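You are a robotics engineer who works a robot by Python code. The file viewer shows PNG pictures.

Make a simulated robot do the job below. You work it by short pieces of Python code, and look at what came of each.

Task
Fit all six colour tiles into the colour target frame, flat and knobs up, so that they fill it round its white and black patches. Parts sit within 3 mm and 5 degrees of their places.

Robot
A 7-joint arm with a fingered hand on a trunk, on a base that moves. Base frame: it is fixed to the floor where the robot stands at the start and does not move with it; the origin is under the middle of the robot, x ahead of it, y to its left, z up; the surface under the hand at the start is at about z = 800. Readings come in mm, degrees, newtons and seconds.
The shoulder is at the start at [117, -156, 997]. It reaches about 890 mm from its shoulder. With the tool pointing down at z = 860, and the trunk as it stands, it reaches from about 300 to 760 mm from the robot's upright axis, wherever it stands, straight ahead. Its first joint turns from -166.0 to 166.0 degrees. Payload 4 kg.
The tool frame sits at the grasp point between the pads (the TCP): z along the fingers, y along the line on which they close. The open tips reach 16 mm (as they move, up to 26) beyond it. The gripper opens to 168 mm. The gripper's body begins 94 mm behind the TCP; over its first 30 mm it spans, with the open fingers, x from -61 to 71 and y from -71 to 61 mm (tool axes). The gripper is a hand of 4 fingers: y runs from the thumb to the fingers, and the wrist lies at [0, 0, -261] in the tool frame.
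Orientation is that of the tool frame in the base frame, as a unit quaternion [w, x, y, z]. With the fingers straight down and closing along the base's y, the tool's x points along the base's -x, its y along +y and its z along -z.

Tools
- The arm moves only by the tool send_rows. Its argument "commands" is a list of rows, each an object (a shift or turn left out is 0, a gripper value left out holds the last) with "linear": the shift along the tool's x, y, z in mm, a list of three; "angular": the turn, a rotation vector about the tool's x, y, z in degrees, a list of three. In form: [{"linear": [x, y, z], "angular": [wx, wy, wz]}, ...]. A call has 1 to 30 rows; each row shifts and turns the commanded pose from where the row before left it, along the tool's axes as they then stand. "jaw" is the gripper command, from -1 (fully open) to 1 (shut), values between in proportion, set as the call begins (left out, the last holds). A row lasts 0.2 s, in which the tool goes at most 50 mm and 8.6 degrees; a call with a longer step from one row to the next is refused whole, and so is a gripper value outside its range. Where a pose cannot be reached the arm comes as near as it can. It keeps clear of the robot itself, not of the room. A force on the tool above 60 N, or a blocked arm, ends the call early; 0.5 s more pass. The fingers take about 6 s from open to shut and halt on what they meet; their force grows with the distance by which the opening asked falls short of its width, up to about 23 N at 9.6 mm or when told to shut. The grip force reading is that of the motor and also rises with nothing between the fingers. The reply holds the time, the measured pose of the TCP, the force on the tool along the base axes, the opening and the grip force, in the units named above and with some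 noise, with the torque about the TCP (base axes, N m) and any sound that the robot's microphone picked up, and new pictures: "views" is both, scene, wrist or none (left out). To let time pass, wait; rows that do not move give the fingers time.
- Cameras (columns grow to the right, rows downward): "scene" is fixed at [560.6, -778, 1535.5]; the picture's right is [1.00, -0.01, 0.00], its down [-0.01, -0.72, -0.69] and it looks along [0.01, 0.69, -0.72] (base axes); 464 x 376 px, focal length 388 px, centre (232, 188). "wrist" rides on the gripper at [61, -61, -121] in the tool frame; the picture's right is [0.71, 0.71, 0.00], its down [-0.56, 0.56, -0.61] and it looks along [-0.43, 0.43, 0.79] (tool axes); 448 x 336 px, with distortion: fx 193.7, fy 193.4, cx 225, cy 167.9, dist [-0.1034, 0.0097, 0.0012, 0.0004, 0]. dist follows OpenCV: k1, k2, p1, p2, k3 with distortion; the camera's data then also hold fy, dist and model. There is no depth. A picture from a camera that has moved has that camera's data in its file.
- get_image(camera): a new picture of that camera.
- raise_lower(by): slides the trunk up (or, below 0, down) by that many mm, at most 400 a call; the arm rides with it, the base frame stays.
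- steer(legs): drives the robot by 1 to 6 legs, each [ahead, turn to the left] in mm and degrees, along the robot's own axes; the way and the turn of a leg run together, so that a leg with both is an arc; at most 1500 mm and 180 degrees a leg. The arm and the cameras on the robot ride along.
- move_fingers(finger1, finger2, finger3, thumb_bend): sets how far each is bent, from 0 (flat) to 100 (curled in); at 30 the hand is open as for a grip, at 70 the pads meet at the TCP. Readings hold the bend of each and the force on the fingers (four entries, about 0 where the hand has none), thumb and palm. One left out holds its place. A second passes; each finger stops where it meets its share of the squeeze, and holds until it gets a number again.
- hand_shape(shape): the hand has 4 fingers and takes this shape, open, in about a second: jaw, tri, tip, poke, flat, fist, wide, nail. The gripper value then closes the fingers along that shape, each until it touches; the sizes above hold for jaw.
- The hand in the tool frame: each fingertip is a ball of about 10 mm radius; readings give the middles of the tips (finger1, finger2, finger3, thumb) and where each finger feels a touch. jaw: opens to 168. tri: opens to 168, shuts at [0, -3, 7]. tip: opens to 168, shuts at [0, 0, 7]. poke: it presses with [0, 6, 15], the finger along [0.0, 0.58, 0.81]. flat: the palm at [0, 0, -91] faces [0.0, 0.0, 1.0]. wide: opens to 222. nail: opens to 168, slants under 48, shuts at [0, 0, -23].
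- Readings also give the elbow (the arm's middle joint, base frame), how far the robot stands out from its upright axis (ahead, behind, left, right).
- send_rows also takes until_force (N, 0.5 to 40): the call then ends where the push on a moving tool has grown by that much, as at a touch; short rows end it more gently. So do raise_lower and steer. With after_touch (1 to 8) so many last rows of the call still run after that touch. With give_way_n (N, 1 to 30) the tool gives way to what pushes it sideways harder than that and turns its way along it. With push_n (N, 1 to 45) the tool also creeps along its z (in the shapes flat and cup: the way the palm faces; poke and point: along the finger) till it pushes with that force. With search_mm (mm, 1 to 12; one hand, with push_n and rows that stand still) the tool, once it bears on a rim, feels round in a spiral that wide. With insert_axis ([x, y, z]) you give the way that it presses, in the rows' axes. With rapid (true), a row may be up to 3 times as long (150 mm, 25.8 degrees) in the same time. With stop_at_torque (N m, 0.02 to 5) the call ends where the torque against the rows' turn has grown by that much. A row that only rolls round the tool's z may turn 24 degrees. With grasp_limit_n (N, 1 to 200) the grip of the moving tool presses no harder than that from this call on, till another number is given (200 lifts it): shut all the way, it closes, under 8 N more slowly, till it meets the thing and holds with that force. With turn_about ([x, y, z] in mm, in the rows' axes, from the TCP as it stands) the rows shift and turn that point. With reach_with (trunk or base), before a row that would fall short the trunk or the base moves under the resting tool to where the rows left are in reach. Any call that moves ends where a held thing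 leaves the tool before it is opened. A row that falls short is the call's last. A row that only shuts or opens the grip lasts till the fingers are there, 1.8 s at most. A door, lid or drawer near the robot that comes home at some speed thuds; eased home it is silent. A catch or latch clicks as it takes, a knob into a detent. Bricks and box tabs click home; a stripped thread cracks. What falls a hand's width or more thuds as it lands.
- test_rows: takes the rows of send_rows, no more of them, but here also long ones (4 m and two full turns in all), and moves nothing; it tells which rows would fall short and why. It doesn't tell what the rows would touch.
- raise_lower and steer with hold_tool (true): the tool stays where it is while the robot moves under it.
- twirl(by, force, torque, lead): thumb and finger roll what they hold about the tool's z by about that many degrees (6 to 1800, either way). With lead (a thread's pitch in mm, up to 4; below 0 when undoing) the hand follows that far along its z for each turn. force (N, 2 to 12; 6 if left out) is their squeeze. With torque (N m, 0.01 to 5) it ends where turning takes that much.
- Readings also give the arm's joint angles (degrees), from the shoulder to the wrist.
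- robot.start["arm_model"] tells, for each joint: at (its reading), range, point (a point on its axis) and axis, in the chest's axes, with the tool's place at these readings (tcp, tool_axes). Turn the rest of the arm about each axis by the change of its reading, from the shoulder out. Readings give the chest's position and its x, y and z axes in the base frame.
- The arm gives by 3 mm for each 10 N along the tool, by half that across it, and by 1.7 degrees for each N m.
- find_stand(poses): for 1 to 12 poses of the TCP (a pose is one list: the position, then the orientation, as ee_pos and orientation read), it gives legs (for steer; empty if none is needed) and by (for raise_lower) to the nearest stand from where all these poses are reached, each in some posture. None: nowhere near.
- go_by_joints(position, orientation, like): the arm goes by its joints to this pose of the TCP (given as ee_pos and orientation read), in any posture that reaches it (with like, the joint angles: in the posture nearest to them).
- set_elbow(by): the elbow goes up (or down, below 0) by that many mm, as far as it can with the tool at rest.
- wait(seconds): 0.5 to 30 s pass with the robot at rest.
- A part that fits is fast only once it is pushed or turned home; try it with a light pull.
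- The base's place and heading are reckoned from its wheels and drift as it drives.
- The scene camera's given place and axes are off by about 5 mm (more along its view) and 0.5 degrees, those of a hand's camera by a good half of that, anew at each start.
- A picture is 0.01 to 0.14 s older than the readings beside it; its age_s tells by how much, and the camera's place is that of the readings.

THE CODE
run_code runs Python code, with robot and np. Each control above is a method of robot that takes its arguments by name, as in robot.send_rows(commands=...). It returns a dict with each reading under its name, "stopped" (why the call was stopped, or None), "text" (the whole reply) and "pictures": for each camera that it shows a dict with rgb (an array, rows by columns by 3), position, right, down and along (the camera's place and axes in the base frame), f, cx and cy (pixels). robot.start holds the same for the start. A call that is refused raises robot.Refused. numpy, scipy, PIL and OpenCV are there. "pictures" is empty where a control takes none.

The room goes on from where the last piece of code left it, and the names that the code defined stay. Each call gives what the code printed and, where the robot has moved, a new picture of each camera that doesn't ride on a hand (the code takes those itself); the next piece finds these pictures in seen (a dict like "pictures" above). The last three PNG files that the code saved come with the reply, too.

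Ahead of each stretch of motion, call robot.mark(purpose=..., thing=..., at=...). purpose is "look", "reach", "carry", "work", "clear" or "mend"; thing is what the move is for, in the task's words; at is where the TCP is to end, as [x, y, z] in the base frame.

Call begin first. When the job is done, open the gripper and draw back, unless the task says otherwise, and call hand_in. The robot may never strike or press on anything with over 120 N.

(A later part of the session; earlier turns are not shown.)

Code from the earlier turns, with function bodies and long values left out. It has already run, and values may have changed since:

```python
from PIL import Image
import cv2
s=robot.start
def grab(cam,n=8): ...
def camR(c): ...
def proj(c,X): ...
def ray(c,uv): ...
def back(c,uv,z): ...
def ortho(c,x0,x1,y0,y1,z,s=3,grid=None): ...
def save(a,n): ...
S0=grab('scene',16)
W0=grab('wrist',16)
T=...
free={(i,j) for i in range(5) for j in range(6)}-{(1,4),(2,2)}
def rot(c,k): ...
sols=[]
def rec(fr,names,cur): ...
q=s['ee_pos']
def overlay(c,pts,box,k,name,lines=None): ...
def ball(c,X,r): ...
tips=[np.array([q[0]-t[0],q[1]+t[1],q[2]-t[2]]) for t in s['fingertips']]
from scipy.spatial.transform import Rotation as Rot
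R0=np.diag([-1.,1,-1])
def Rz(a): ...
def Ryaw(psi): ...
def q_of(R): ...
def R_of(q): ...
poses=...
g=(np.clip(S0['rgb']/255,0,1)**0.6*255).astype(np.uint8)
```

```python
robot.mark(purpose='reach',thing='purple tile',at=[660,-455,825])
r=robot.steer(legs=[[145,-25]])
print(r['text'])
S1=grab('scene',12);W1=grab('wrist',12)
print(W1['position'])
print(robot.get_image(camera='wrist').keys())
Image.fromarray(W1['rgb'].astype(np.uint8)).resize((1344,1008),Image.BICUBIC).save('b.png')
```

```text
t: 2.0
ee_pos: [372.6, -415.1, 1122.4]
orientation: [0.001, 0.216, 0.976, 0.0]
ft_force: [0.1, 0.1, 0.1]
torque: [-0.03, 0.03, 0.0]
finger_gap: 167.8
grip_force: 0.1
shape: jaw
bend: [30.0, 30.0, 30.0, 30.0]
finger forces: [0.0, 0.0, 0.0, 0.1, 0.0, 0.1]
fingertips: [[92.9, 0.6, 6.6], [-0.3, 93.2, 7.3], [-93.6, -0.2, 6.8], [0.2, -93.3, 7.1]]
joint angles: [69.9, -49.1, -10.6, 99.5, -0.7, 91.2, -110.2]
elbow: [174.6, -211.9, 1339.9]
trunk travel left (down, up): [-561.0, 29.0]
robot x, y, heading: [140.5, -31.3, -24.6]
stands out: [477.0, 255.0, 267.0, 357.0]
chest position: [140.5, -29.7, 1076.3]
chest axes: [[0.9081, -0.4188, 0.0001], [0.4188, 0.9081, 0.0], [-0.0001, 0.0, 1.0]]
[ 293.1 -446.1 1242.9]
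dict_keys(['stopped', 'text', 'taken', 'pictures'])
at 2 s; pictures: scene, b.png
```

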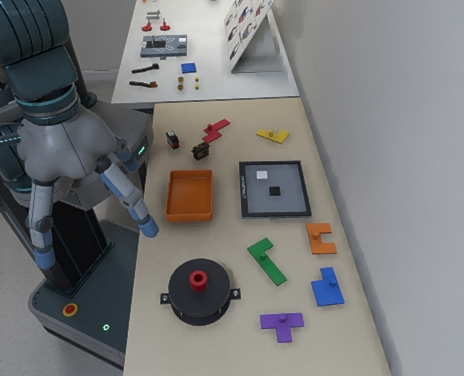

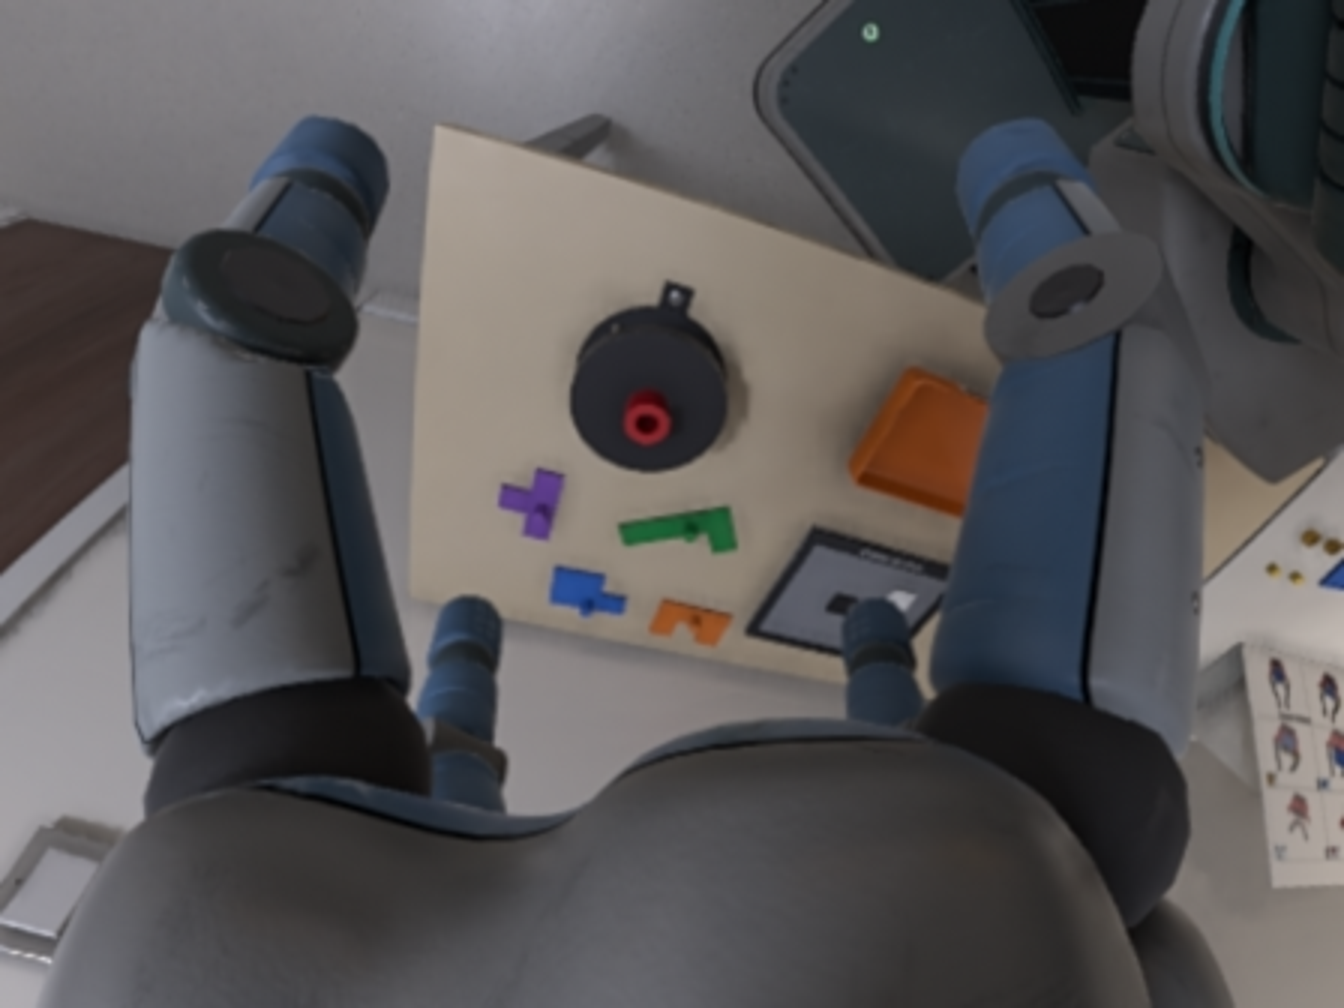

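```python
R1=r
a=ortho(W1,560,860,-540,0,805,2,50);b=ortho(S1,560,860,-540,0,805,2,50)
save(np.hstack([a,b]),'a.png')
print('wall',back(W1,np.array([[0,205],[25,215],[170,250],[365,297],[415,305]])/3,0))
print('table',back(W1,np.array([[411,595],[520,625],[840,680],[435,125]])/3,800))
def yaw_of(R):
    M=R@R0.T;return np.degrees(np.arctan2(M[1,0],M[0,0]))
def mkrows(p0,Rr0,pts):
    rows=[];p=np.array(p0,float);R=Rr0
    for (p1,R1_) in pts:
        rows.append({'linear':[float(v) for v in R.T@(p1-p)],'angular':[float(v) for v in Rot.from_matrix(R.T@R1_).as_rotvec(degrees=True)]})
        p,R=p1,R1_
    return rows
p0=np.array(R1['ee_pos']);Rc=R_of(R1['orientation']);print(R1['orientation'],R1['ee_pos'],yaw_of(Rc))
seq=[(660,-455,900,-25),(660,-455,822,-25),(678,-143,880,-27),(678,-143,825,-27),(773,-380,880,0),(773,-380,822,0),(707,-86,880,-96),(707,-86,825,-96),(755,-257,880,-130),(755,-257,822,-130),(740,-200,880,-40),(735,-143,880,50),(735,-143,825,50),(630,-310,822,50),(707,-30,825,-72),(685,115,822,-40),(620,-143,825,-97),(505,145,822,-97),(620,-86,825,-49)]
rows=mkrows(p0,Rc,[(np.array(x[:3],float),Ryaw(x[3])) for x in seq[:16]])
print(robot.test_rows(commands=rows)['text'])
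rows=mkrows(p0,Rc,[(np.array(x[:3],float),Ryaw(x[3])) for x in seq[14:]])
print(robot.test_rows(commands=rows)['text'])
```

```text
wall [[  916.31671476 -1841.15425189     0.        ]
 [  924.73156003 -1775.33208247     0.        ]
 [  914.79361049 -1403.34165807     0.        ]
 [  892.3952627   -952.17366643     0.        ]
 [  875.73377936  -841.14115833     0.        ]]
table [[ 841.92865214 -562.82726413  800.        ]
 [ 847.61850665 -435.66272432  800.        ]
 [ 814.80271679  -27.36125523  800.        ]
 [ 368.87617779 -589.5256212   800.        ]]
[0.001, 0.216, 0.976, 0.0] [372.6, -415.1, 1122.4] -24.958167798760392
every row is in reach
fingertips at the last pose, as now bent (base frame): [[612.0, 176.0, 814.0], [743.0, 188.0, 814.0], [755.0, 57.0, 814.0], [624.0, 45.0, 814.0]]
every row is in reach
fingertips at the last pose, as now bent (base frame): [[558.0, -15.0, 817.0], [689.0, -24.0, 817.0], [681.0, -155.0, 817.0], [549.0, -146.0, 817.0]]
at 2 s; pictures: scene, a.png
```

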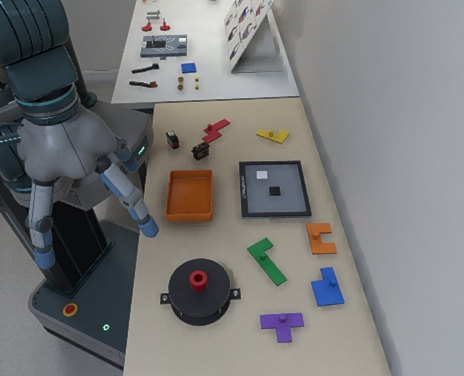

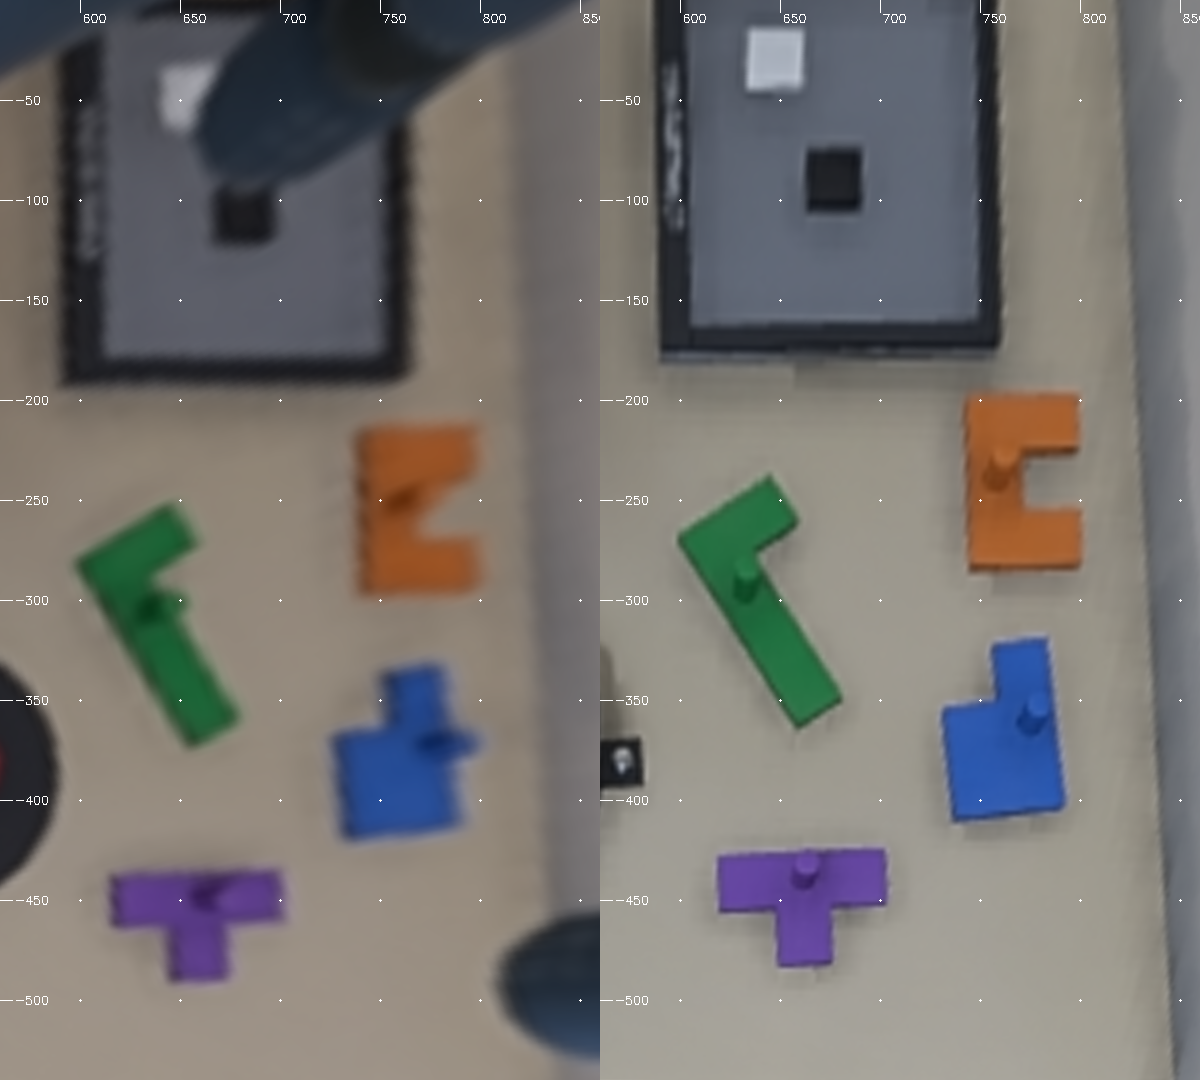

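```python
CMD={'p':np.array(R1['ee_pos'],float),'psi':yaw_of(R_of(R1['orientation']))}
LOG=[]
def jaw_of(g): return float(1-2*g/168)
def send(pts,**kw):
    # pts: list of (x,y,z,psi)
    rows=mkrows(CMD['p'],Ryaw(CMD['psi']),[(np.array(x[:3],float),Ryaw(x[3])) for x in pts])
    r=robot.send_rows(commands=rows,**kw)
    CMD['p']=np.array(pts[-1][:3],float);CMD['psi']=float(pts[-1][3])
    LOG.append((CMD['p'].copy(),CMD['psi'],r))
    return r
def path(way,step=30,astep=7,n=None,smooth=True):
    W=np.array([list(CMD['p'])+[CMD['psi']]]+[list(w) for w in way],float)
    if smooth and len(W)>2:
        for _ in range(3):
            N=[W[0]]
            for i in range(1,len(W)-1):
                for j in (i-1,i+1):
                    d=W[j]-W[i];L=np.linalg.norm(d[:3]);N.append(W[i]+d*min(0.25,20/max(L,1e-6)))
            W=np.array(N+[W[-1]])
    d=np.diff(W,axis=0);c=np.r_[0,np.cumsum(np.maximum(np.linalg.norm(d[:,:3],axis=1)/step,np.abs(d[:,3])/astep))]
    if n is None: n=min(30,int(np.ceil(c[-1]))+2)
    w=np.minimum(1,np.minimum(np.arange(1,n+1),np.arange(n,0,-1))/3.);t=np.cumsum(w)/w.sum()*c[-1]
    return [tuple(np.interp(tt,c,W[:,k]) for k in range(4)) for tt in t]
def brief(r):
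    print('stopped',r['stopped'],'t',r['t'],'ee',r['ee_pos'],'cmd',CMD['p'].round(1),'yaw %.2f/%.2f'%(yaw_of(R_of(r['orientation'])),CMD['psi']),'F',r['ft_force'],'T',r['torque'],'gap',r['finger_gap'],'grip',r['grip_force'])
    print('  tips',r['fingertips'],'ff',r['finger forces'],'q',r['joint angles'],'trunk',r['trunk travel left (down, up)'])
def show(c,name='b.png',k=3,box=(0,0,448,336)):
    Image.fromarray(np.clip(c['rgb'],0,255).astype(np.uint8)).crop(box).resize(((box[2]-box[0])*k,(box[3]-box[1])*k),Image.BICUBIC).save(name)
robot.mark(purpose='reach',thing='purple tile',at=[658,-449,825])
r=send(path([(630,-446,950,-25),(658,-449,885,-25)],n=20),jaw=jaw_of(40))
print(r['text'])
W2=grab('wrist',10);S2=grab('scene',10);R2=r
print(W2['position']);show(W2)
```

```text
t: 6.4
ee_pos: [659.1, -448.2, 883.6]
orientation: [0.0, 0.216, 0.976, 0.0]
ft_force: [-0.5, 0.3, 0.9]
torque: [0.03, 0.0, -0.01]
finger_gap: 38.6
grip_force: 0.1
shape: jaw
bend: [60.0, 60.0, 60.0, 61.0]
finger forces: [0.1, 0.0, 0.0, 0.0, 0.1, 0.0]
fingertips: [[29.4, 0.1, 6.7], [-0.3, 29.0, 6.9], [-29.5, -1.1, 7.1], [0.3, -30.4, 7.9]]
joint angles: [42.6, -36.4, 40.6, 78.3, 0.0, 61.1, -96.1]
elbow: [430.0, -308.7, 1251.8]
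joints allow a turn about the tool's z of: [280.0, -80.0]
trunk travel left (down, up): [-561.0, 29.0]
robot x, y, heading: [140.3, -31.3, -24.6]
stands out: [722.0, 255.0, 267.0, 267.0]
chest position: [140.7, -29.8, 1076.3]
chest axes: [[0.9077, -0.4197, -0.0002], [0.4197, 0.9077, 0.0], [0.0002, -0.0001, 1.0]]
[ 577.1 -477.8 1004.9]
at 6 s; pictures: scene, b.png
```

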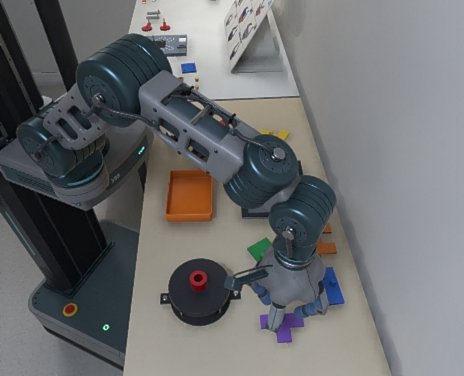

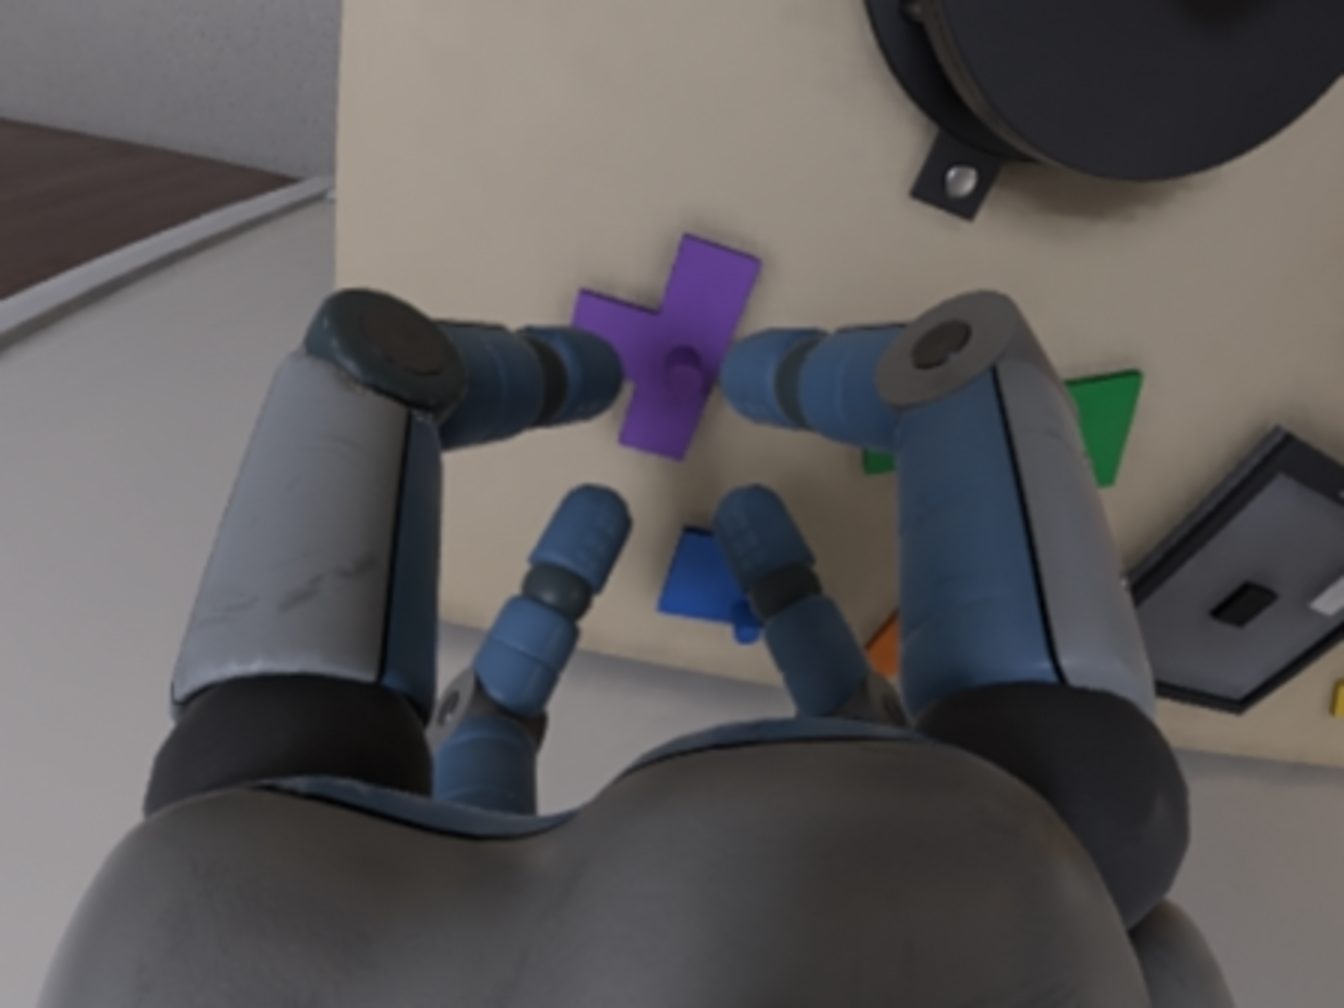

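```python
from scipy.optimize import least_squares
from scipy.ndimage import map_coordinates, gaussian_filter1d
def outline(cells):
    cs=set(cells);E={}
    for (i,j) in cs:
        if (i,j-1) not in cs:E[(i-.5,j-.5)]=(i+.5,j-.5)
        if (i+1,j) not in cs:E[(i+.5,j-.5)]=(i+.5,j+.5)
        if (i,j+1) not in cs:E[(i+.5,j+.5)]=(i-.5,j+.5)
        if (i-1,j) not in cs:E[(i-.5,j+.5)]=(i-.5,j-.5)
    p=min(E);V=[p]
    while E[V[-1]]!=p:V.append(E[V[-1]])
    V=np.array(V);out=[];off=[]
    for k in range(len(V)):
        a=V[k]-V[k-1];b=V[(k+1)%len(V)]-V[k]
        if not np.allclose(a,b): out.append(V[k]);off.append(np.array([a[1],-a[0]])+np.array([b[1],-b[0]]))
    return np.array(out),np.array(off)
OUT={n:outline(T[n]) for n in T};SQ=outline([(0,0)])
def r2(a):
    a=np.radians(a);return np.array([[np.cos(a),-np.sin(a)],[np.sin(a),np.cos(a)]])
P={};PR={}
def addp(k,v,sd): P[k]=float(v);PR[k]=(float(v),sd)
for k,v,sd in [('zt',800,15),('h',4,2),('pitch',28,2),('c',0.7,1),('zf',3,3),('hw',4,3),('hp',4,3),('cp',0.5,1),('cw',0.3,1),('wl',16,4),('wr',10,4),('wb',10,4),('wt',10,4),('fx',680,20),('fy',-97,20),('fa',0.5,5)]: addp(k,v,sd)
for n,(x,y,a) in dict(red=(505,150,42),yellow=(683,122,-33),green=(631,-304,-58),orange=(755,-254,0),blue=(771,-374,6),purple=(658,-449,2)).items():
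    addp(n+'x',x,30);addp(n+'y',y,30);addp(n+'a',a,10)
for i in range(3):
    addp('wr%d'%i,0,0.35);addp('wt%d'%i,0,3);addp('sr%d'%i,0,0.8);addp('st%d'%i,0,8)
addp('ox',0,4);addp('oy',0,4);addp('oa',0,0.7)
VIEWS={}
def addview(name,c,kind,objs,sdt=0.4,sdr=0.06):
    VIEWS[name]=dict(c=c,kind=kind,objs=objs,R=camR(c))
    if kind!='s':
        for i in range(3): addp(name+'t%d'%i,0,sdt);addp(name+'r%d'%i,0,sdr)
def rv(v): return cv2.Rodrigues(np.radians(np.array(v,float)))[0]
def vec(P,k): return np.array([P[k+'0'],P[k+'1'],P[k+'2']])
def camof(P,name):
    V=VIEWS[name];c=dict(V['c']);R=V['R'];o=np.array(c['position'],float)
    if V['kind']=='s':
        o=o+vec(P,'st');R=rv(vec(P,'sr'))@R
    else:
        o=o+R.T@vec(P,'wt')+vec(P,name+'t');R=rv(vec(P,name+'r'))@rv(vec(P,'wr'))@R
        if V['kind']=='w0':
            Q=Rz(P['oa']);o=Q@o+[P['ox'],P['oy'],0];R=R@Q.T
    c['position']=o;c['right'],c['down'],c['along']=R
    return c
def cellxy(P,i,j): return np.array([P['fx'],P['fy']])+r2(P['fa'])@(np.array([i-2,j-2.5])*P['pitch'])
def prism(P,obj):
    # polygon (ccw), z bottom, z top, sign (+1 solid, -1 hole)
    base=obj.split('_')[0]
    if base in T:
        V,O=OUT[base];xy=(V*P['pitch']-O*P['c'])@r2(P[obj+'a']).T+[P[obj+'x'],P[obj+'y']]
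        zb=P[obj+'z'] if obj+'z' in P else P['zt']+(P['zf'] if '_in' in obj else 0)
        return xy,zb,zb+P['h'],1
    zf=P['zt']+P['zf'];F=r2(P['fa']);fc=np.array([P['fx'],P['fy']]);V,O=SQ
    if obj in('black','white'):
        return (V*P['pitch']-O*P['cp'])@F.T+cellxy(P,*((2,2) if obj=='black' else (1,4))),zf,zf+P['hp'],1
    I=V*[5,6]*P['pitch']+O*P['cw']
    if obj=='inner': return I@F.T+fc,zf,zf+P['hw'],-1
    if obj=='outer':
        I=I+np.c_[np.where(V[:,0]<0,-P['wl'],P['wr']),np.where(V[:,1]<0,-P['wb'],P['wt'])]
        return I@F.T+fc,P['zt'],zf+P['hw'],1
def edges3(P,obj,o):
    xy,zb,ztop,sg=prism(P,obj);A=xy;B=np.roll(xy,-1,0);d=B-A;n=np.c_[d[:,1],-d[:,0]]*sg;n/=np.linalg.norm(n,axis=1)[:,None]
    vis=((o[:2]-A)*n).sum(1)>0
    z=np.where(vis&(obj!='white'),zb,ztop)
    A=np.c_[A,z];B=np.c_[B,z]
    if obj+'tx' in P:
        for Q in (A,B): Q[:,2]+=np.radians(P[obj+'tx'])*(Q[:,0]-P[obj+'x'])+np.radians(P[obj+'ty'])*(Q[:,1]-P[obj+'y'])
    return A,B,np.c_[n,0*z],vis
def samp(im,uv): return np.stack([map_coordinates(im[...,k],[uv[...,1],uv[...,0]],order=1,mode='nearest') for k in range(3)],-1)
COL={}
for n in T:
    cell=T[n][2];X=np.r_[np.array([P[n+'x'],P[n+'y']])+r2(P[n+'a'])@np.array(cell)*28,804]
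    c=W0 if n in('red','yellow') else W1
    if c is W0: X=X+[0,-6,0]
    COL[n]=samp(c['rgb'],proj(c,X[None]))[0]
print(COL)
def unit(v): return v/np.maximum(np.linalg.norm(v,axis=-1,keepdims=True),1e-6)
def ang(a,b): return np.degrees(np.arccos(np.clip((unit(a)*unit(b)).sum(-1),-1,1)))
FING=np.array([42,66,98.])
def detect(P,name,obj,rng=4.0):
    c=camof(P,name);im=c['rgb'];o=c['position'];A,B,N,vis=edges3(P,obj,o);H,Wd=im.shape[:2];res=[]
    base=obj.split('_')[0];mask=VIEWS[name].get('mask')
    ss=np.arange(-rng-3,rng+3.01,0.25)
    for e in range(len(A)):
        if obj=='outer' and vis[e]: continue
        if min(unit(A[e]-o)@c['along'],unit(B[e]-o)@c['along'])<0.3: continue
        L=np.linalg.norm(proj(c,A[e])-proj(c,B[e]))
        if L<6: continue
        for t in np.linspace(2.5/L,1-2.5/L,max(2,int(L/2.5))):
            X=A[e]+t*(B[e]-A[e])
            if unit(X-o)@c['along']<0.55: continue
            u=proj(c,X);tg=unit(proj(c,X+0.01*(B[e]-A[e]))-u);nn=np.array([tg[1],-tg[0]])
            if nn@(proj(c,X+N[e])-u)<0: nn=-nn
            if not(6<u[0]<Wd-7 and 6<u[1]<H-7): continue
            if mask is not None and any(mask[int(round((u+k*nn)[1])),int(round((u+k*nn)[0]))] for k in(-3,0,3)): continue
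            pr=samp(im,u+ss[:,None]*nn)
            if base in T:
                cin=pr[np.argmin(ang(pr[:len(ss)//2],COL[base]))]
                if ang(cin,COL[base])>(9 if base!='blue' else 6): continue
                ci=unit(cin);sig=np.linalg.norm(pr-(pr@ci)[:,None]*ci,axis=1)
            elif obj=='white': sig=-pr.mean(1)
            else: sig=pr.mean(1)
            g=np.gradient(gaussian_filter1d(sig,2));g[np.abs(ss)>rng]=-1e9;k=int(np.argmax(g))
            lo,hi=sig[k-8],sig[k+8]
            if hi-lo<12: continue
            ci_,co_=pr[k-10],pr[k+10]
            if base in T:
                if ang(ci_,COL[base])>14 or ang(co_,np.ones(3))>11.5: continue
            else:
                if ang(co_,np.ones(3))>11.5 or (ang(ci_,np.ones(3))>15 and np.ptp(ci_)>14): continue
            m=(lo+hi)/2;seg=sig[k-8:k+9];ix=np.where((seg[:-1]<=m)&(seg[1:]>m))[0]
            if len(ix)!=1: continue
            i=ix[0];s0=ss[k-8+i]+0.25*(m-seg[i])/(seg[i+1]-seg[i])
            res.append((e,t,*(u+s0*nn),*nn))
    return np.array(res).reshape(-1,6)
addp('bw',0,0.15);addp('bs',0,0.15);addp('bf',0,0.15)
def resid(P,name,obj,D,c=None):
    c=c or camof(P,name);A,B,N,vis=edges3(P,obj,c['position']);e=D[:,0].astype(int)
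    X=A[e]+D[:,1:2]*(B[e]-A[e])
    b=(P['bs'] if VIEWS[name]['kind']=='s' else P['bw']) if obj.split('_')[0] in T else P['bf']*(-1 if obj=='white' else 1)
    return ((proj(c,X)-D[:,2:4])*D[:,4:6]).sum(1)+b
DET={};SD={}
def fit(keys,views,rng=None,sig=0.4,verbose=False):
    if rng:
        for v in views:
            for ob in VIEWS[v]['objs']: DET[v,ob]=detect(P,v,ob,rng)
    def f(x):
        Q=dict(P);Q.update(zip(keys,x));out=[]
        for v in views:
            c=camof(Q,v)
            for ob in VIEWS[v]['objs']:
                if len(DET[v,ob]):
                    e=resid(Q,v,ob,DET[v,ob],c)/sig;out.append(np.sign(e)*np.sqrt(2*(np.sqrt(1+e*e)-1)))
        out.append(np.array([(Q[k]-PR[k][0])/PR[k][1] for k in keys]))
        return np.concatenate(out)
    x=np.array([P[k] for k in keys])
    so=least_squares(f,x,x_scale=[min(PR[k][1],1) for k in keys],max_nfev=12)
    P.update(zip(keys,map(float,so.x)));SD.update(zip(keys,np.sqrt(np.diag(np.linalg.inv(so.jac.T@so.jac)))))
    if verbose:
        for v in views: print(v,[(ob,len(DET[v,ob]),round(float(np.median(np.abs(resid(P,v,ob,DET[v,ob])))),2)) for ob in VIEWS[v]['objs'] if len(DET[v,ob])])
def pp(keys): print(', '.join('%s=%.2f(%.2f)'%(k,P[k],SD.get(k,0)) for k in keys))
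def draw(name,box,k,fn,objs=None):
    c=camof(P,name);im=np.array(Image.fromarray(np.clip(c['rgb']*1.3,0,255).astype(np.uint8)).crop(box).resize(((box[2]-box[0])*k,(box[3]-box[1])*k),Image.BICUBIC))
    g=lambda u:((u+0.5-np.array(box[:2]))*k-0.5)
    for ob in objs or VIEWS[name]['objs']:
        A,B,N,vis=edges3(P,ob,c['position'])
        for a,b in zip(A,B):
            X=a+np.linspace(0,1,12)[:,None]*(b-a);X=X[unit(X-c['position'])@c['along']>0.5]
            if len(X)>1: cv2.polylines(im,[np.round(g(proj(c,X))*16).astype(np.int32)],False,(255,255,0),1,cv2.LINE_AA,4)
        for d in DET.get((name,ob),[]):
            u=g(d[2:4]);cv2.circle(im,(int(round(u[0])),int(round(u[1]))),1,(0,255,255),-1)
    save(im,fn)
FR=['inner','outer','black','white']
addview('S1',S1,'s',list(T)+FR);addview('W0',W0,'w0',['red','yellow','green','orange']+FR);addview('W1',W1,'w',['purple','blue','green','orange']+FR);addview('W2',W2,'w',['purple','blue','green']+FR)
P['sr0']=0.6;P['oy']=-6
print(back(camof(P,'S1'),proj(S1,np.array([[661,-440,805],[677,-89,805.],[500,170,805]])),805))
```

```text
{'red': array([127.142654,  36.35675 ,  44.188095], dtype=float32), 'yellow': array([153.86215 , 125.86058 ,  36.131863], dtype=float32), 'green': array([24.597237, 98.33141 , 52.820015], dtype=float32), 'orange': array([144.98918 ,  77.45145 ,  34.778786], dtype=float32), 'blue': array([ 40.948235,  79.27362 , 153.55202 ], dtype=float32), 'purple': array([ 93.981064,  61.330685, 139.89511 ], dtype=float32)}
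[[ 660.44637766 -449.24722475  805.        ]
 [ 675.79263966 -103.32436428  805.        ]
 [ 500.73545354  149.7501888   805.        ]]
at 6 s; pictures: none, as the robot has not moved
```

```python
import time
P['oy']=6
t0=time.time()
for rng in [4,3,2.5,2]:
    fit(list(P),list(VIEWS),rng,verbose=(rng==2))
print(time.time()-t0)
pp(list(P))
draw('W2',(170,60,448,250),5,'a.png');draw('S1',(190,110,360,350),5,'b.png');draw('W0',(100,110,300,240),6,'c.png')
```

```text
S1 [('red', 32, 0.09), ('yellow', 29, 0.1), ('green', 54, 0.12), ('orange', 49, 0.07), ('blue', 48, 0.06), ('purple', 51, 0.08), ('inner', 77, 0.1), ('outer', 46, 0.08), ('black', 14, 0.08), ('white', 12, 0.13)]
W0 [('red', 30, 0.13), ('yellow', 20, 0.14), ('green', 44, 0.09), ('orange', 23, 0.11), ('inner', 68, 0.12), ('outer', 39, 0.03), ('black', 10, 0.04), ('white', 10, 0.06)]
W1 [('purple', 29, 0.07), ('blue', 26, 0.07), ('green', 38, 0.08), ('orange', 25, 0.11), ('inner', 53, 0.22), ('outer', 28, 0.12), ('black', 8, 0.11), ('white', 7, 0.34)]
W2 [('purple', 80, 0.08), ('blue', 25, 0.08), ('green', 30, 0.05), ('inner', 56, 0.04), ('outer', 30, 0.05), ('black', 18, 0.09), ('white', 5, 0.06)]
7.62082576751709
zt=805.03(2.92), h=4.74(0.36), pitch=27.94(0.09), c=0.38(0.10), zf=8.06(0.48), hw=5.09(0.29), hp=5.10(0.31), cp=0.57(0.16), cw=0.22(0.24), wl=16.01(4.00), wr=9.60(0.37), wb=9.99(4.00), wt=9.76(0.49), fx=670.44(2.96), fy=-98.44(2.81), fa=1.14(0.19), redx=498.56(3.28), redy=140.66(3.09), reda=40.31(0.50), yellowx=677.84(3.33), yellowy=111.00(3.07), yellowa=-31.15(0.81), greenx=629.35(2.75), greeny=-306.17(2.69), greena=-57.32(0.23), orangex=751.91(2.87), orangey=-252.04(2.78), orangea=1.81(0.43), bluex=769.44(2.81), bluey=-370.64(2.75), bluea=6.90(0.34), purplex=658.32(2.70), purpley=-446.08(2.67),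 purplea=2.65(0.21), wr0=0.14(0.08), wt0=-0.87(2.62), sr0=0.85(0.12), st0=1.37(3.16), wr1=-0.27(0.09), wt1=0.05(2.68), sr1=0.23(0.16), st1=8.28(2.81), wr2=0.51(0.14), wt2=0.14(2.72), sr2=0.10(0.15), st2=-0.98(3.48), ox=-1.10(1.50), oy=0.70(1.80), oa=0.14(0.11), bw=-0.12(0.05), bs=-0.10(0.05), bf=-0.07(0.05), W0t0=-0.01(0.40), W0r0=0.01(0.05), W0t1=0.01(0.40), W0r1=0.01(0.06), W0t2=0.10(0.38), W0r2=0.01(0.06), W1t0=-0.03(0.39), W1r0=-0.02(0.05), W1t1=0.18(0.39), W1r1=-0.02(0.05), W1t2=-0.13(0.37), W1r2=0.06(0.05), W2t0=0.04(0.39), W2r0=0.02(0.05), W2t1=-0.21(0.39), W2r1=0.00(0.05), W2t2=0.03(0.38), W2r2=-0.06(0.05)
at 6 s; pictures: a.png, b.png, c.png
```

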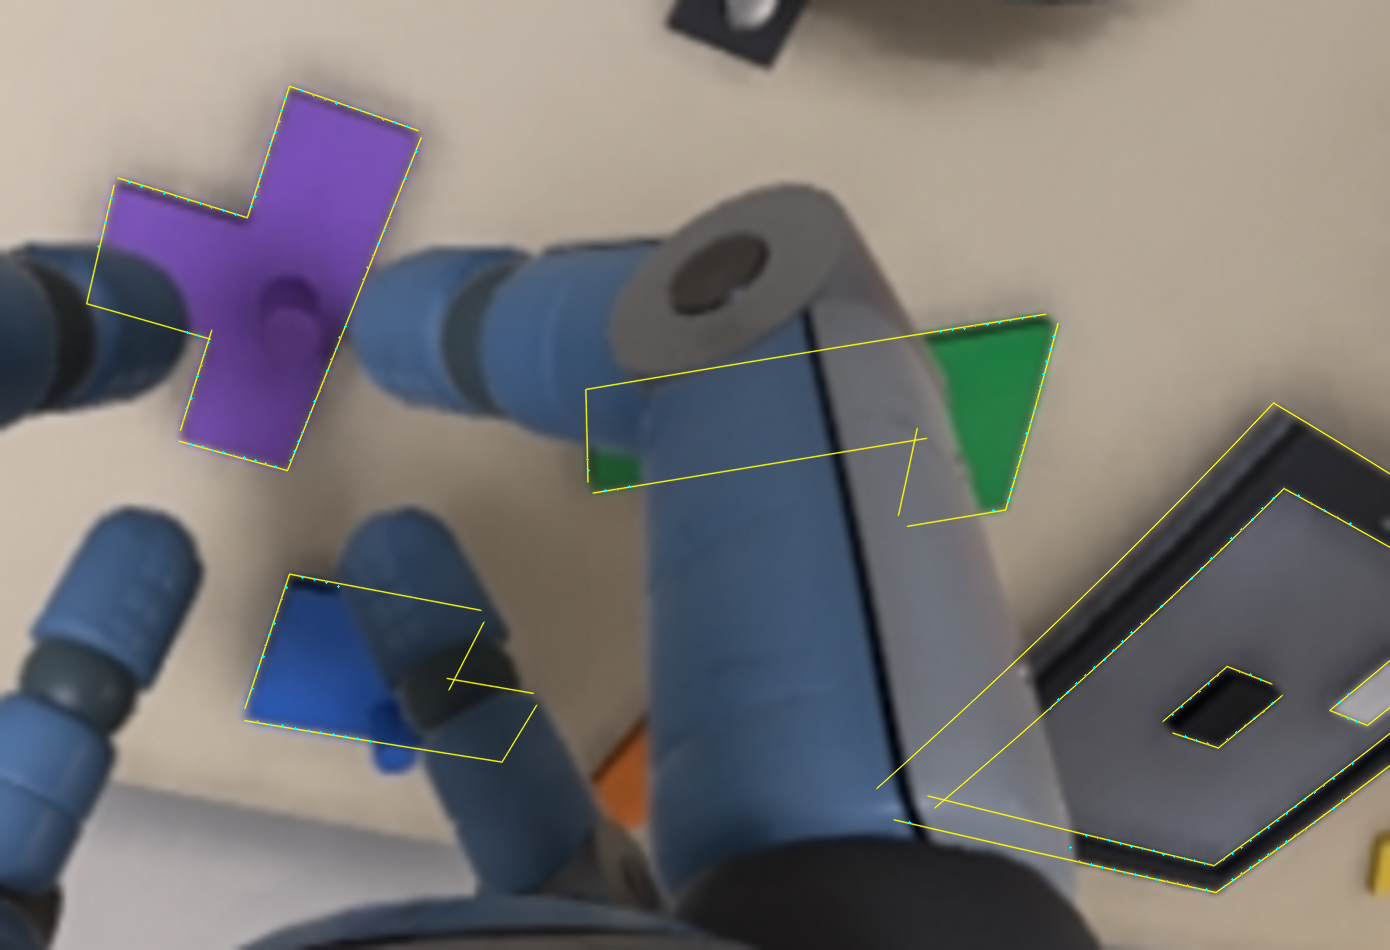

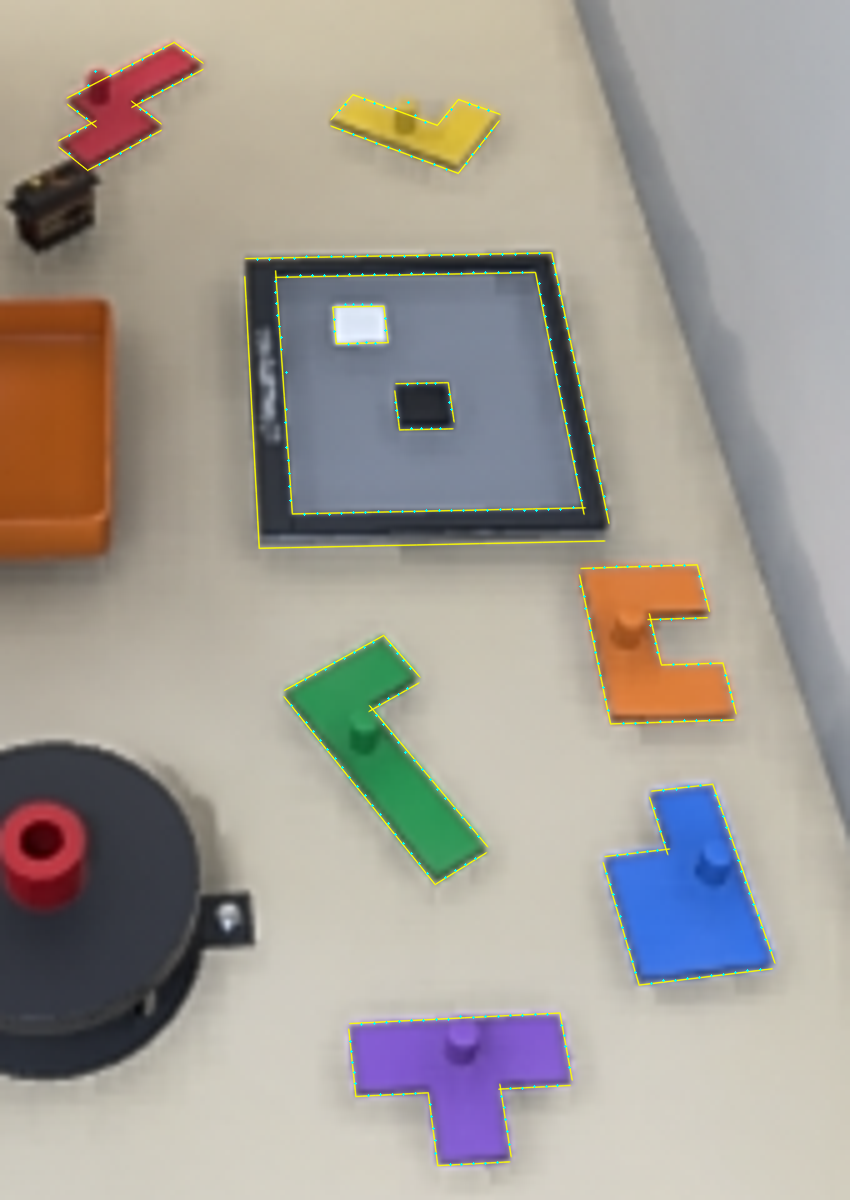

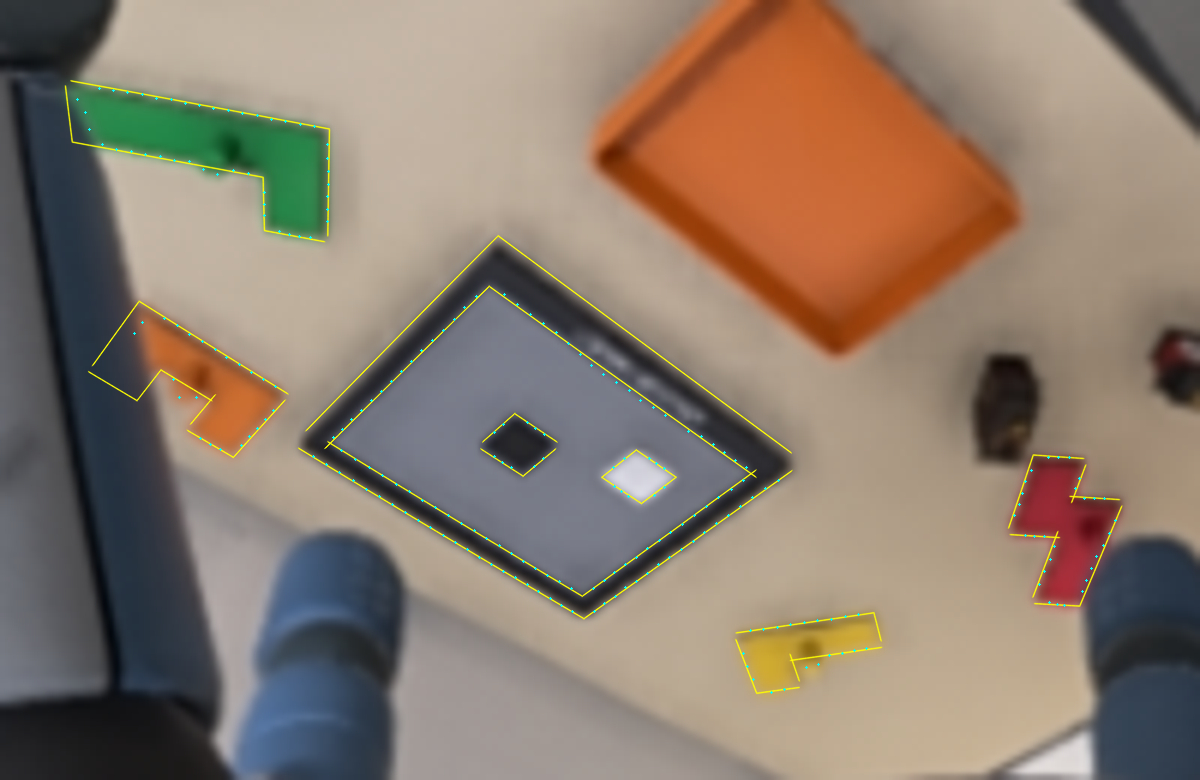

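```python
def knob_lines(n,rk,H):
    z=P['zt']+P['h'];th=np.linspace(0,2*np.pi,40)
    return [np.c_[P[n+'x']+rk*np.cos(th),P[n+'y']+rk*np.sin(th),0*th+zz] for zz in (z,z+H)]
c=camof(P,'W2')
CAMT=np.array([61,-61,-121.])
for W,R_ in[(W0,s),(W1,R1),(W2,R2)]:
    Rt=R_of(R_['orientation']);print(Rt.T@(W['position']-R_['ee_pos']),(camR(W)@Rt).round(4).tolist())
Rt=R_of(R2['orientation']);tcp=W2['position']-Rt@CAMT
tips=[tcp+Rt@np.array(t) for t in R2['fingertips']]
c2=dict(c);c2['rgb']=c['rgb']*1.5
overlay(c2,tips,(165,90,285,225),9,'a.png',[ball(c,t,10) for t in tips]+knob_lines('purple',6,15)+knob_lines('blue',6,15))
overlay(camof(P,'S1'),[],(240,215,350,350),9,'b.png',sum([knob_lines(n,6,15) for n in T],[]))
show(c2,'c.png',9,(165,90,285,225))
```

```text
[  62.37587512  -62.12487588 -121.4       ] [[0.7091, 0.7051, 0.0008], [-0.5561, 0.56, -0.6141], [-0.4334, 0.4351, 0.7892]]
[  58.75982128  -61.59848504 -120.64165965] [[0.7081, 0.7062, -0.0018], [-0.5589, 0.5588, -0.6127], [-0.4317, 0.4348, 0.7903]]
[  61.85263562  -61.43623903 -121.3       ] [[0.7088, 0.7054, 0.0006], [-0.5563, 0.5595, -0.6144], [-0.4338, 0.4352, 0.789]]
at 6 s; pictures: a.png, b.png, c.png
```

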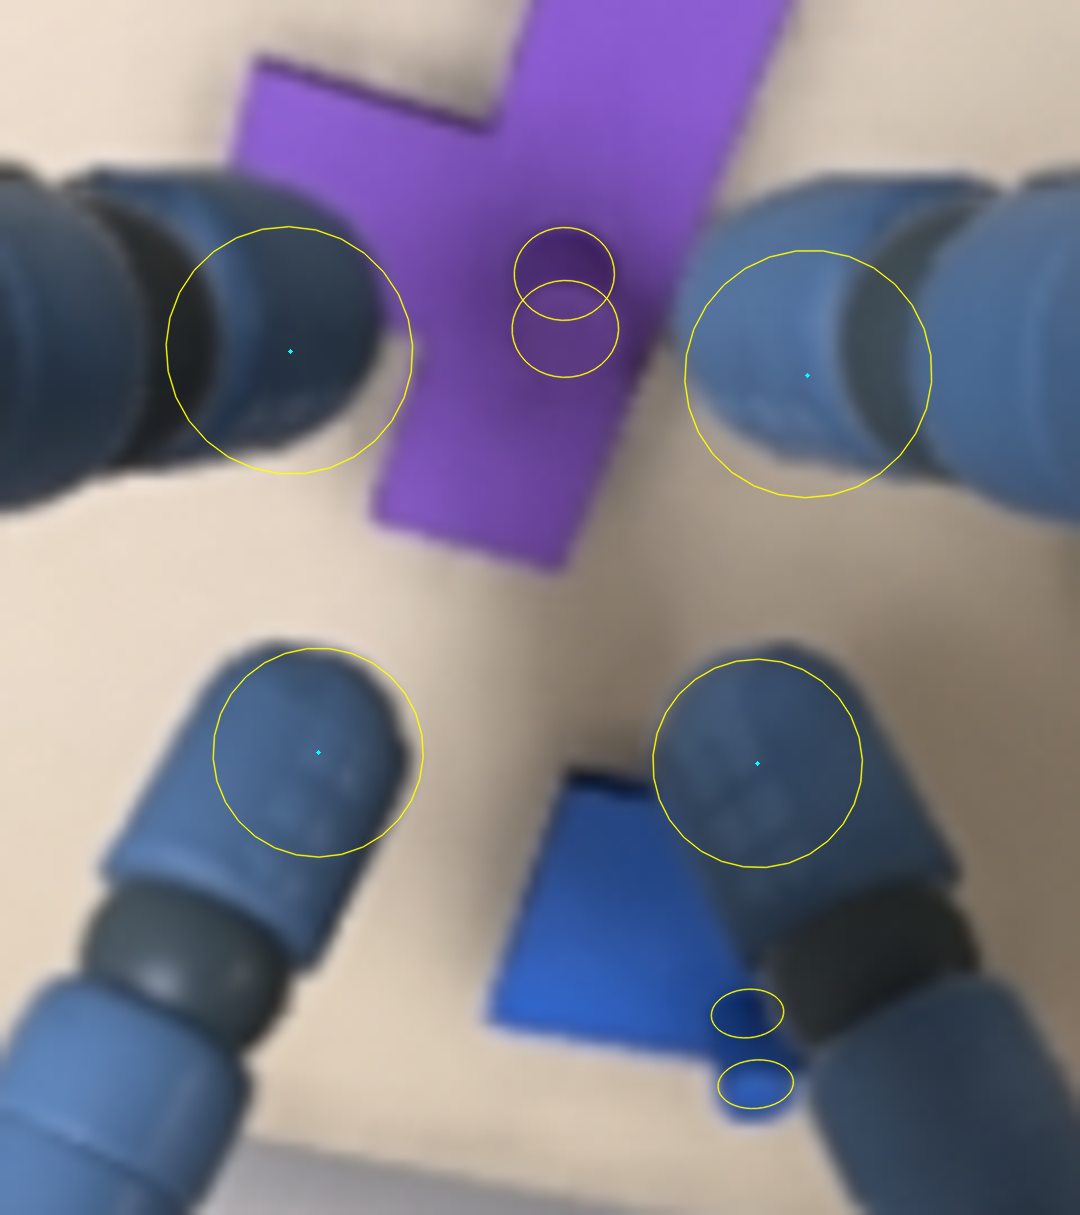

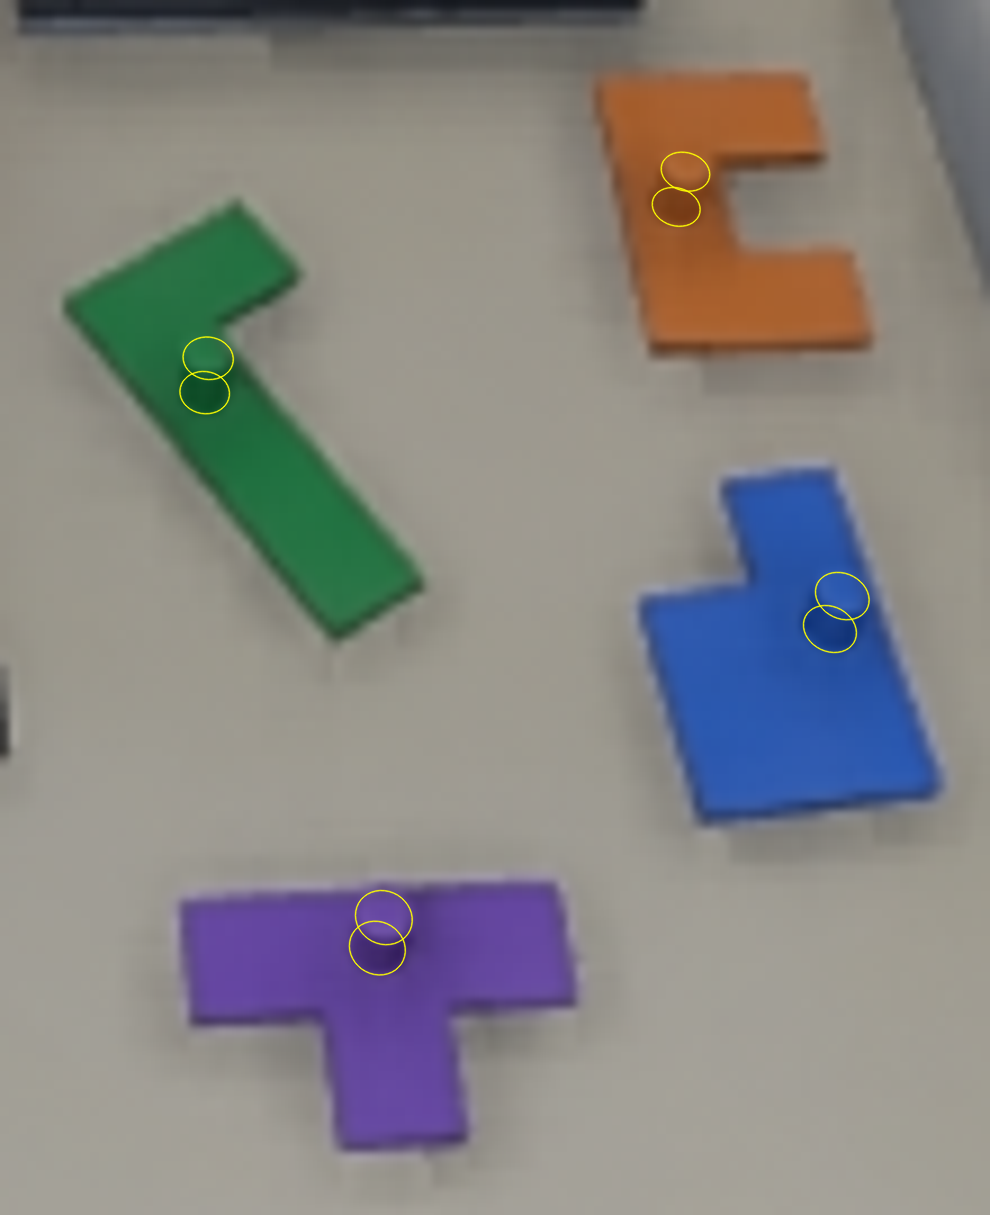

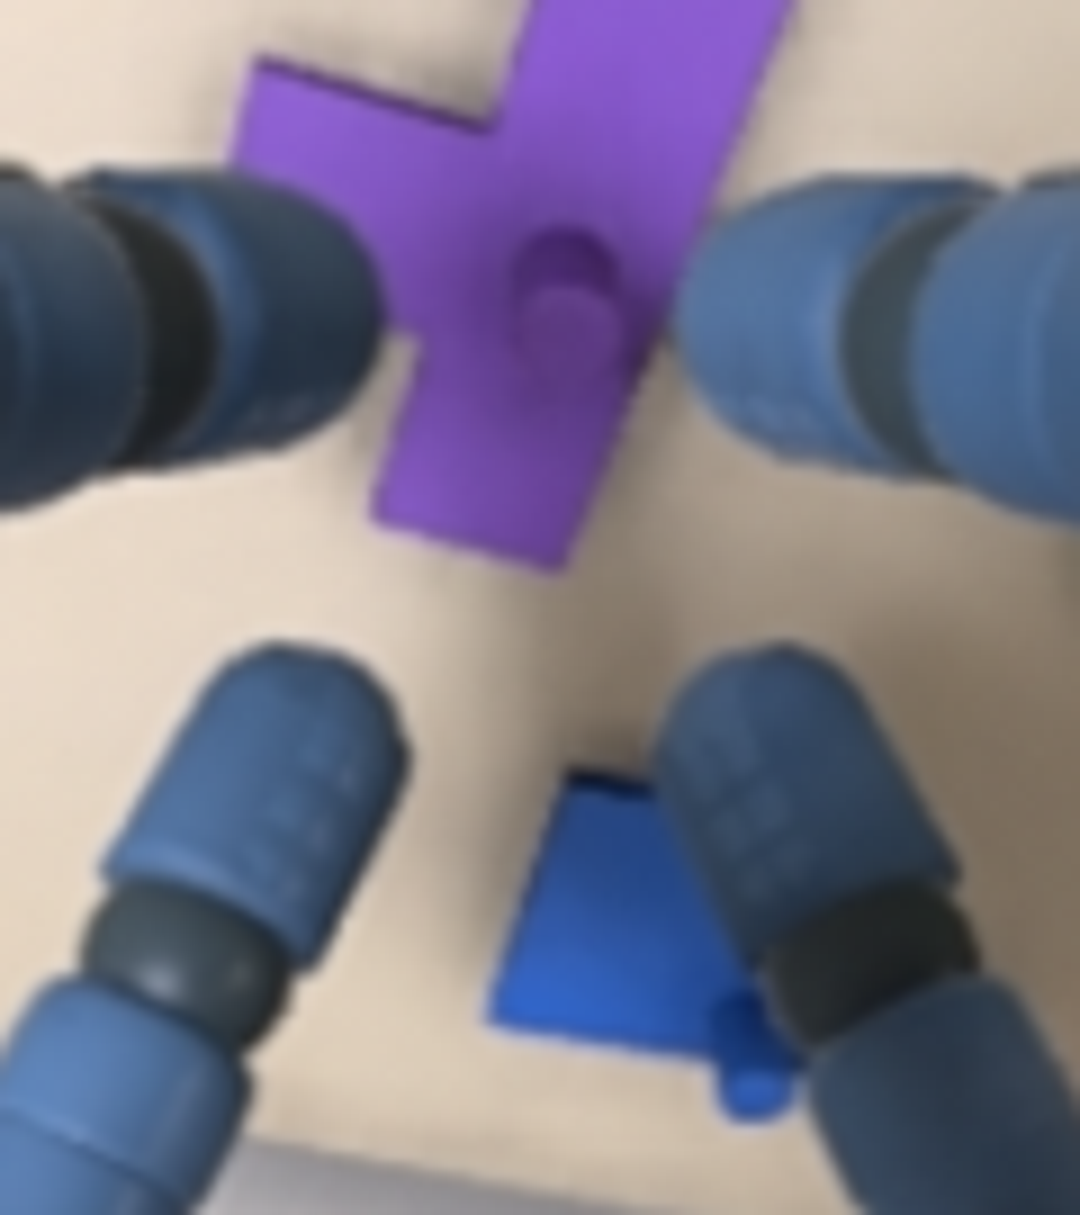

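```python
PR['wt0']=(0.3,0.6);PR['wt1']=(1.9,1.3);PR['pitch']=(28,0.03);PR['h']=(5,0.15);PR['hw']=(5,0.2);PR['hp']=(5,0.2)
fit(list(P),list(VIEWS));pp(['zt','purplex','purpley','purplea','c','cp','cw','zf'])
RCT=np.array([[0.7088,0.7054,0.0006],[-0.5563,0.5595,-0.6144],[-0.4338,0.4352,0.789]]);U,_,Vt=np.linalg.svd(RCT);RCT=U@Vt
def tool_of(c):
    Rt=camR(c).T@RCT;return np.array(c['position'])-Rt@CAMT,Rt
tcp,Rt=tool_of(W2);off=CMD['p']-tcp;print(tcp,off)
tx,ty=P['purplex']+off[0],P['purpley']+off[1]
robot.mark(purpose='reach',thing='purple tile',at=[P['purplex'],P['purpley'],830])
r=send(path([(tx,ty,860,-25),(tx,ty,838,-25)],n=6),jaw=jaw_of(24));brief(r)
W3=grab('wrist',8);print(tool_of(W3)[0])
addview('W3',W3,'w',['purple','blue','green']+FR)
for rng in (3,2): fit(list(P),list(VIEWS),rng)
pp(['zt','purplex','purpley','purplea','c','cp','cw','zf','W3t0','W3t1','W3t2'])
draw('W3',(120,70,330,250),6,'a.png')
```

```text
zt=805.73(2.40), purplex=659.46(1.90), purpley=-444.54(1.02), purplea=2.65(0.21), c=0.40(0.10), cp=0.56(0.15), cw=0.16(0.21), zf=8.31(0.36)
[ 658.14252177 -448.23446628  883.90004595] [-0.14252177 -0.76553372  1.09995405]
stopped None t 8.2 ee [659.8, -444.2, 838.2] cmd [ 659.3 -445.3  838. ] yaw -24.96/-25.00 F [-0.2, 0.6, -0.1] T [0.03, 0.01, -0.01] gap 22.9 grip 0.2
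  tips [[20.7, -0.7, 6.2], [-0.4, 20.7, 7.2], [-20.3, 0.3, 7.1], [-0.4, -20.9, 6.6]] ff [0.0, 0.0, 0.0, 0.0, 0.0, 0.0] q [44.8, -39.8, 46.1, 78.8, 0.0, 55.1, -95.0] trunk [-561.0, 29.0]
[ 660.46273366 -445.15970297  837.51408168]
zt=806.20(2.35), purplex=659.63(1.86), purpley=-444.75(0.95), purplea=2.72(0.18), c=0.44(0.07), cp=0.55(0.14), cw=0.06(0.20), zf=8.40(0.30), W3t0=-0.16(0.30), W3t1=0.24(0.29), W3t2=-0.33(0.30)
at 8 s; pictures: scene, a.png
```

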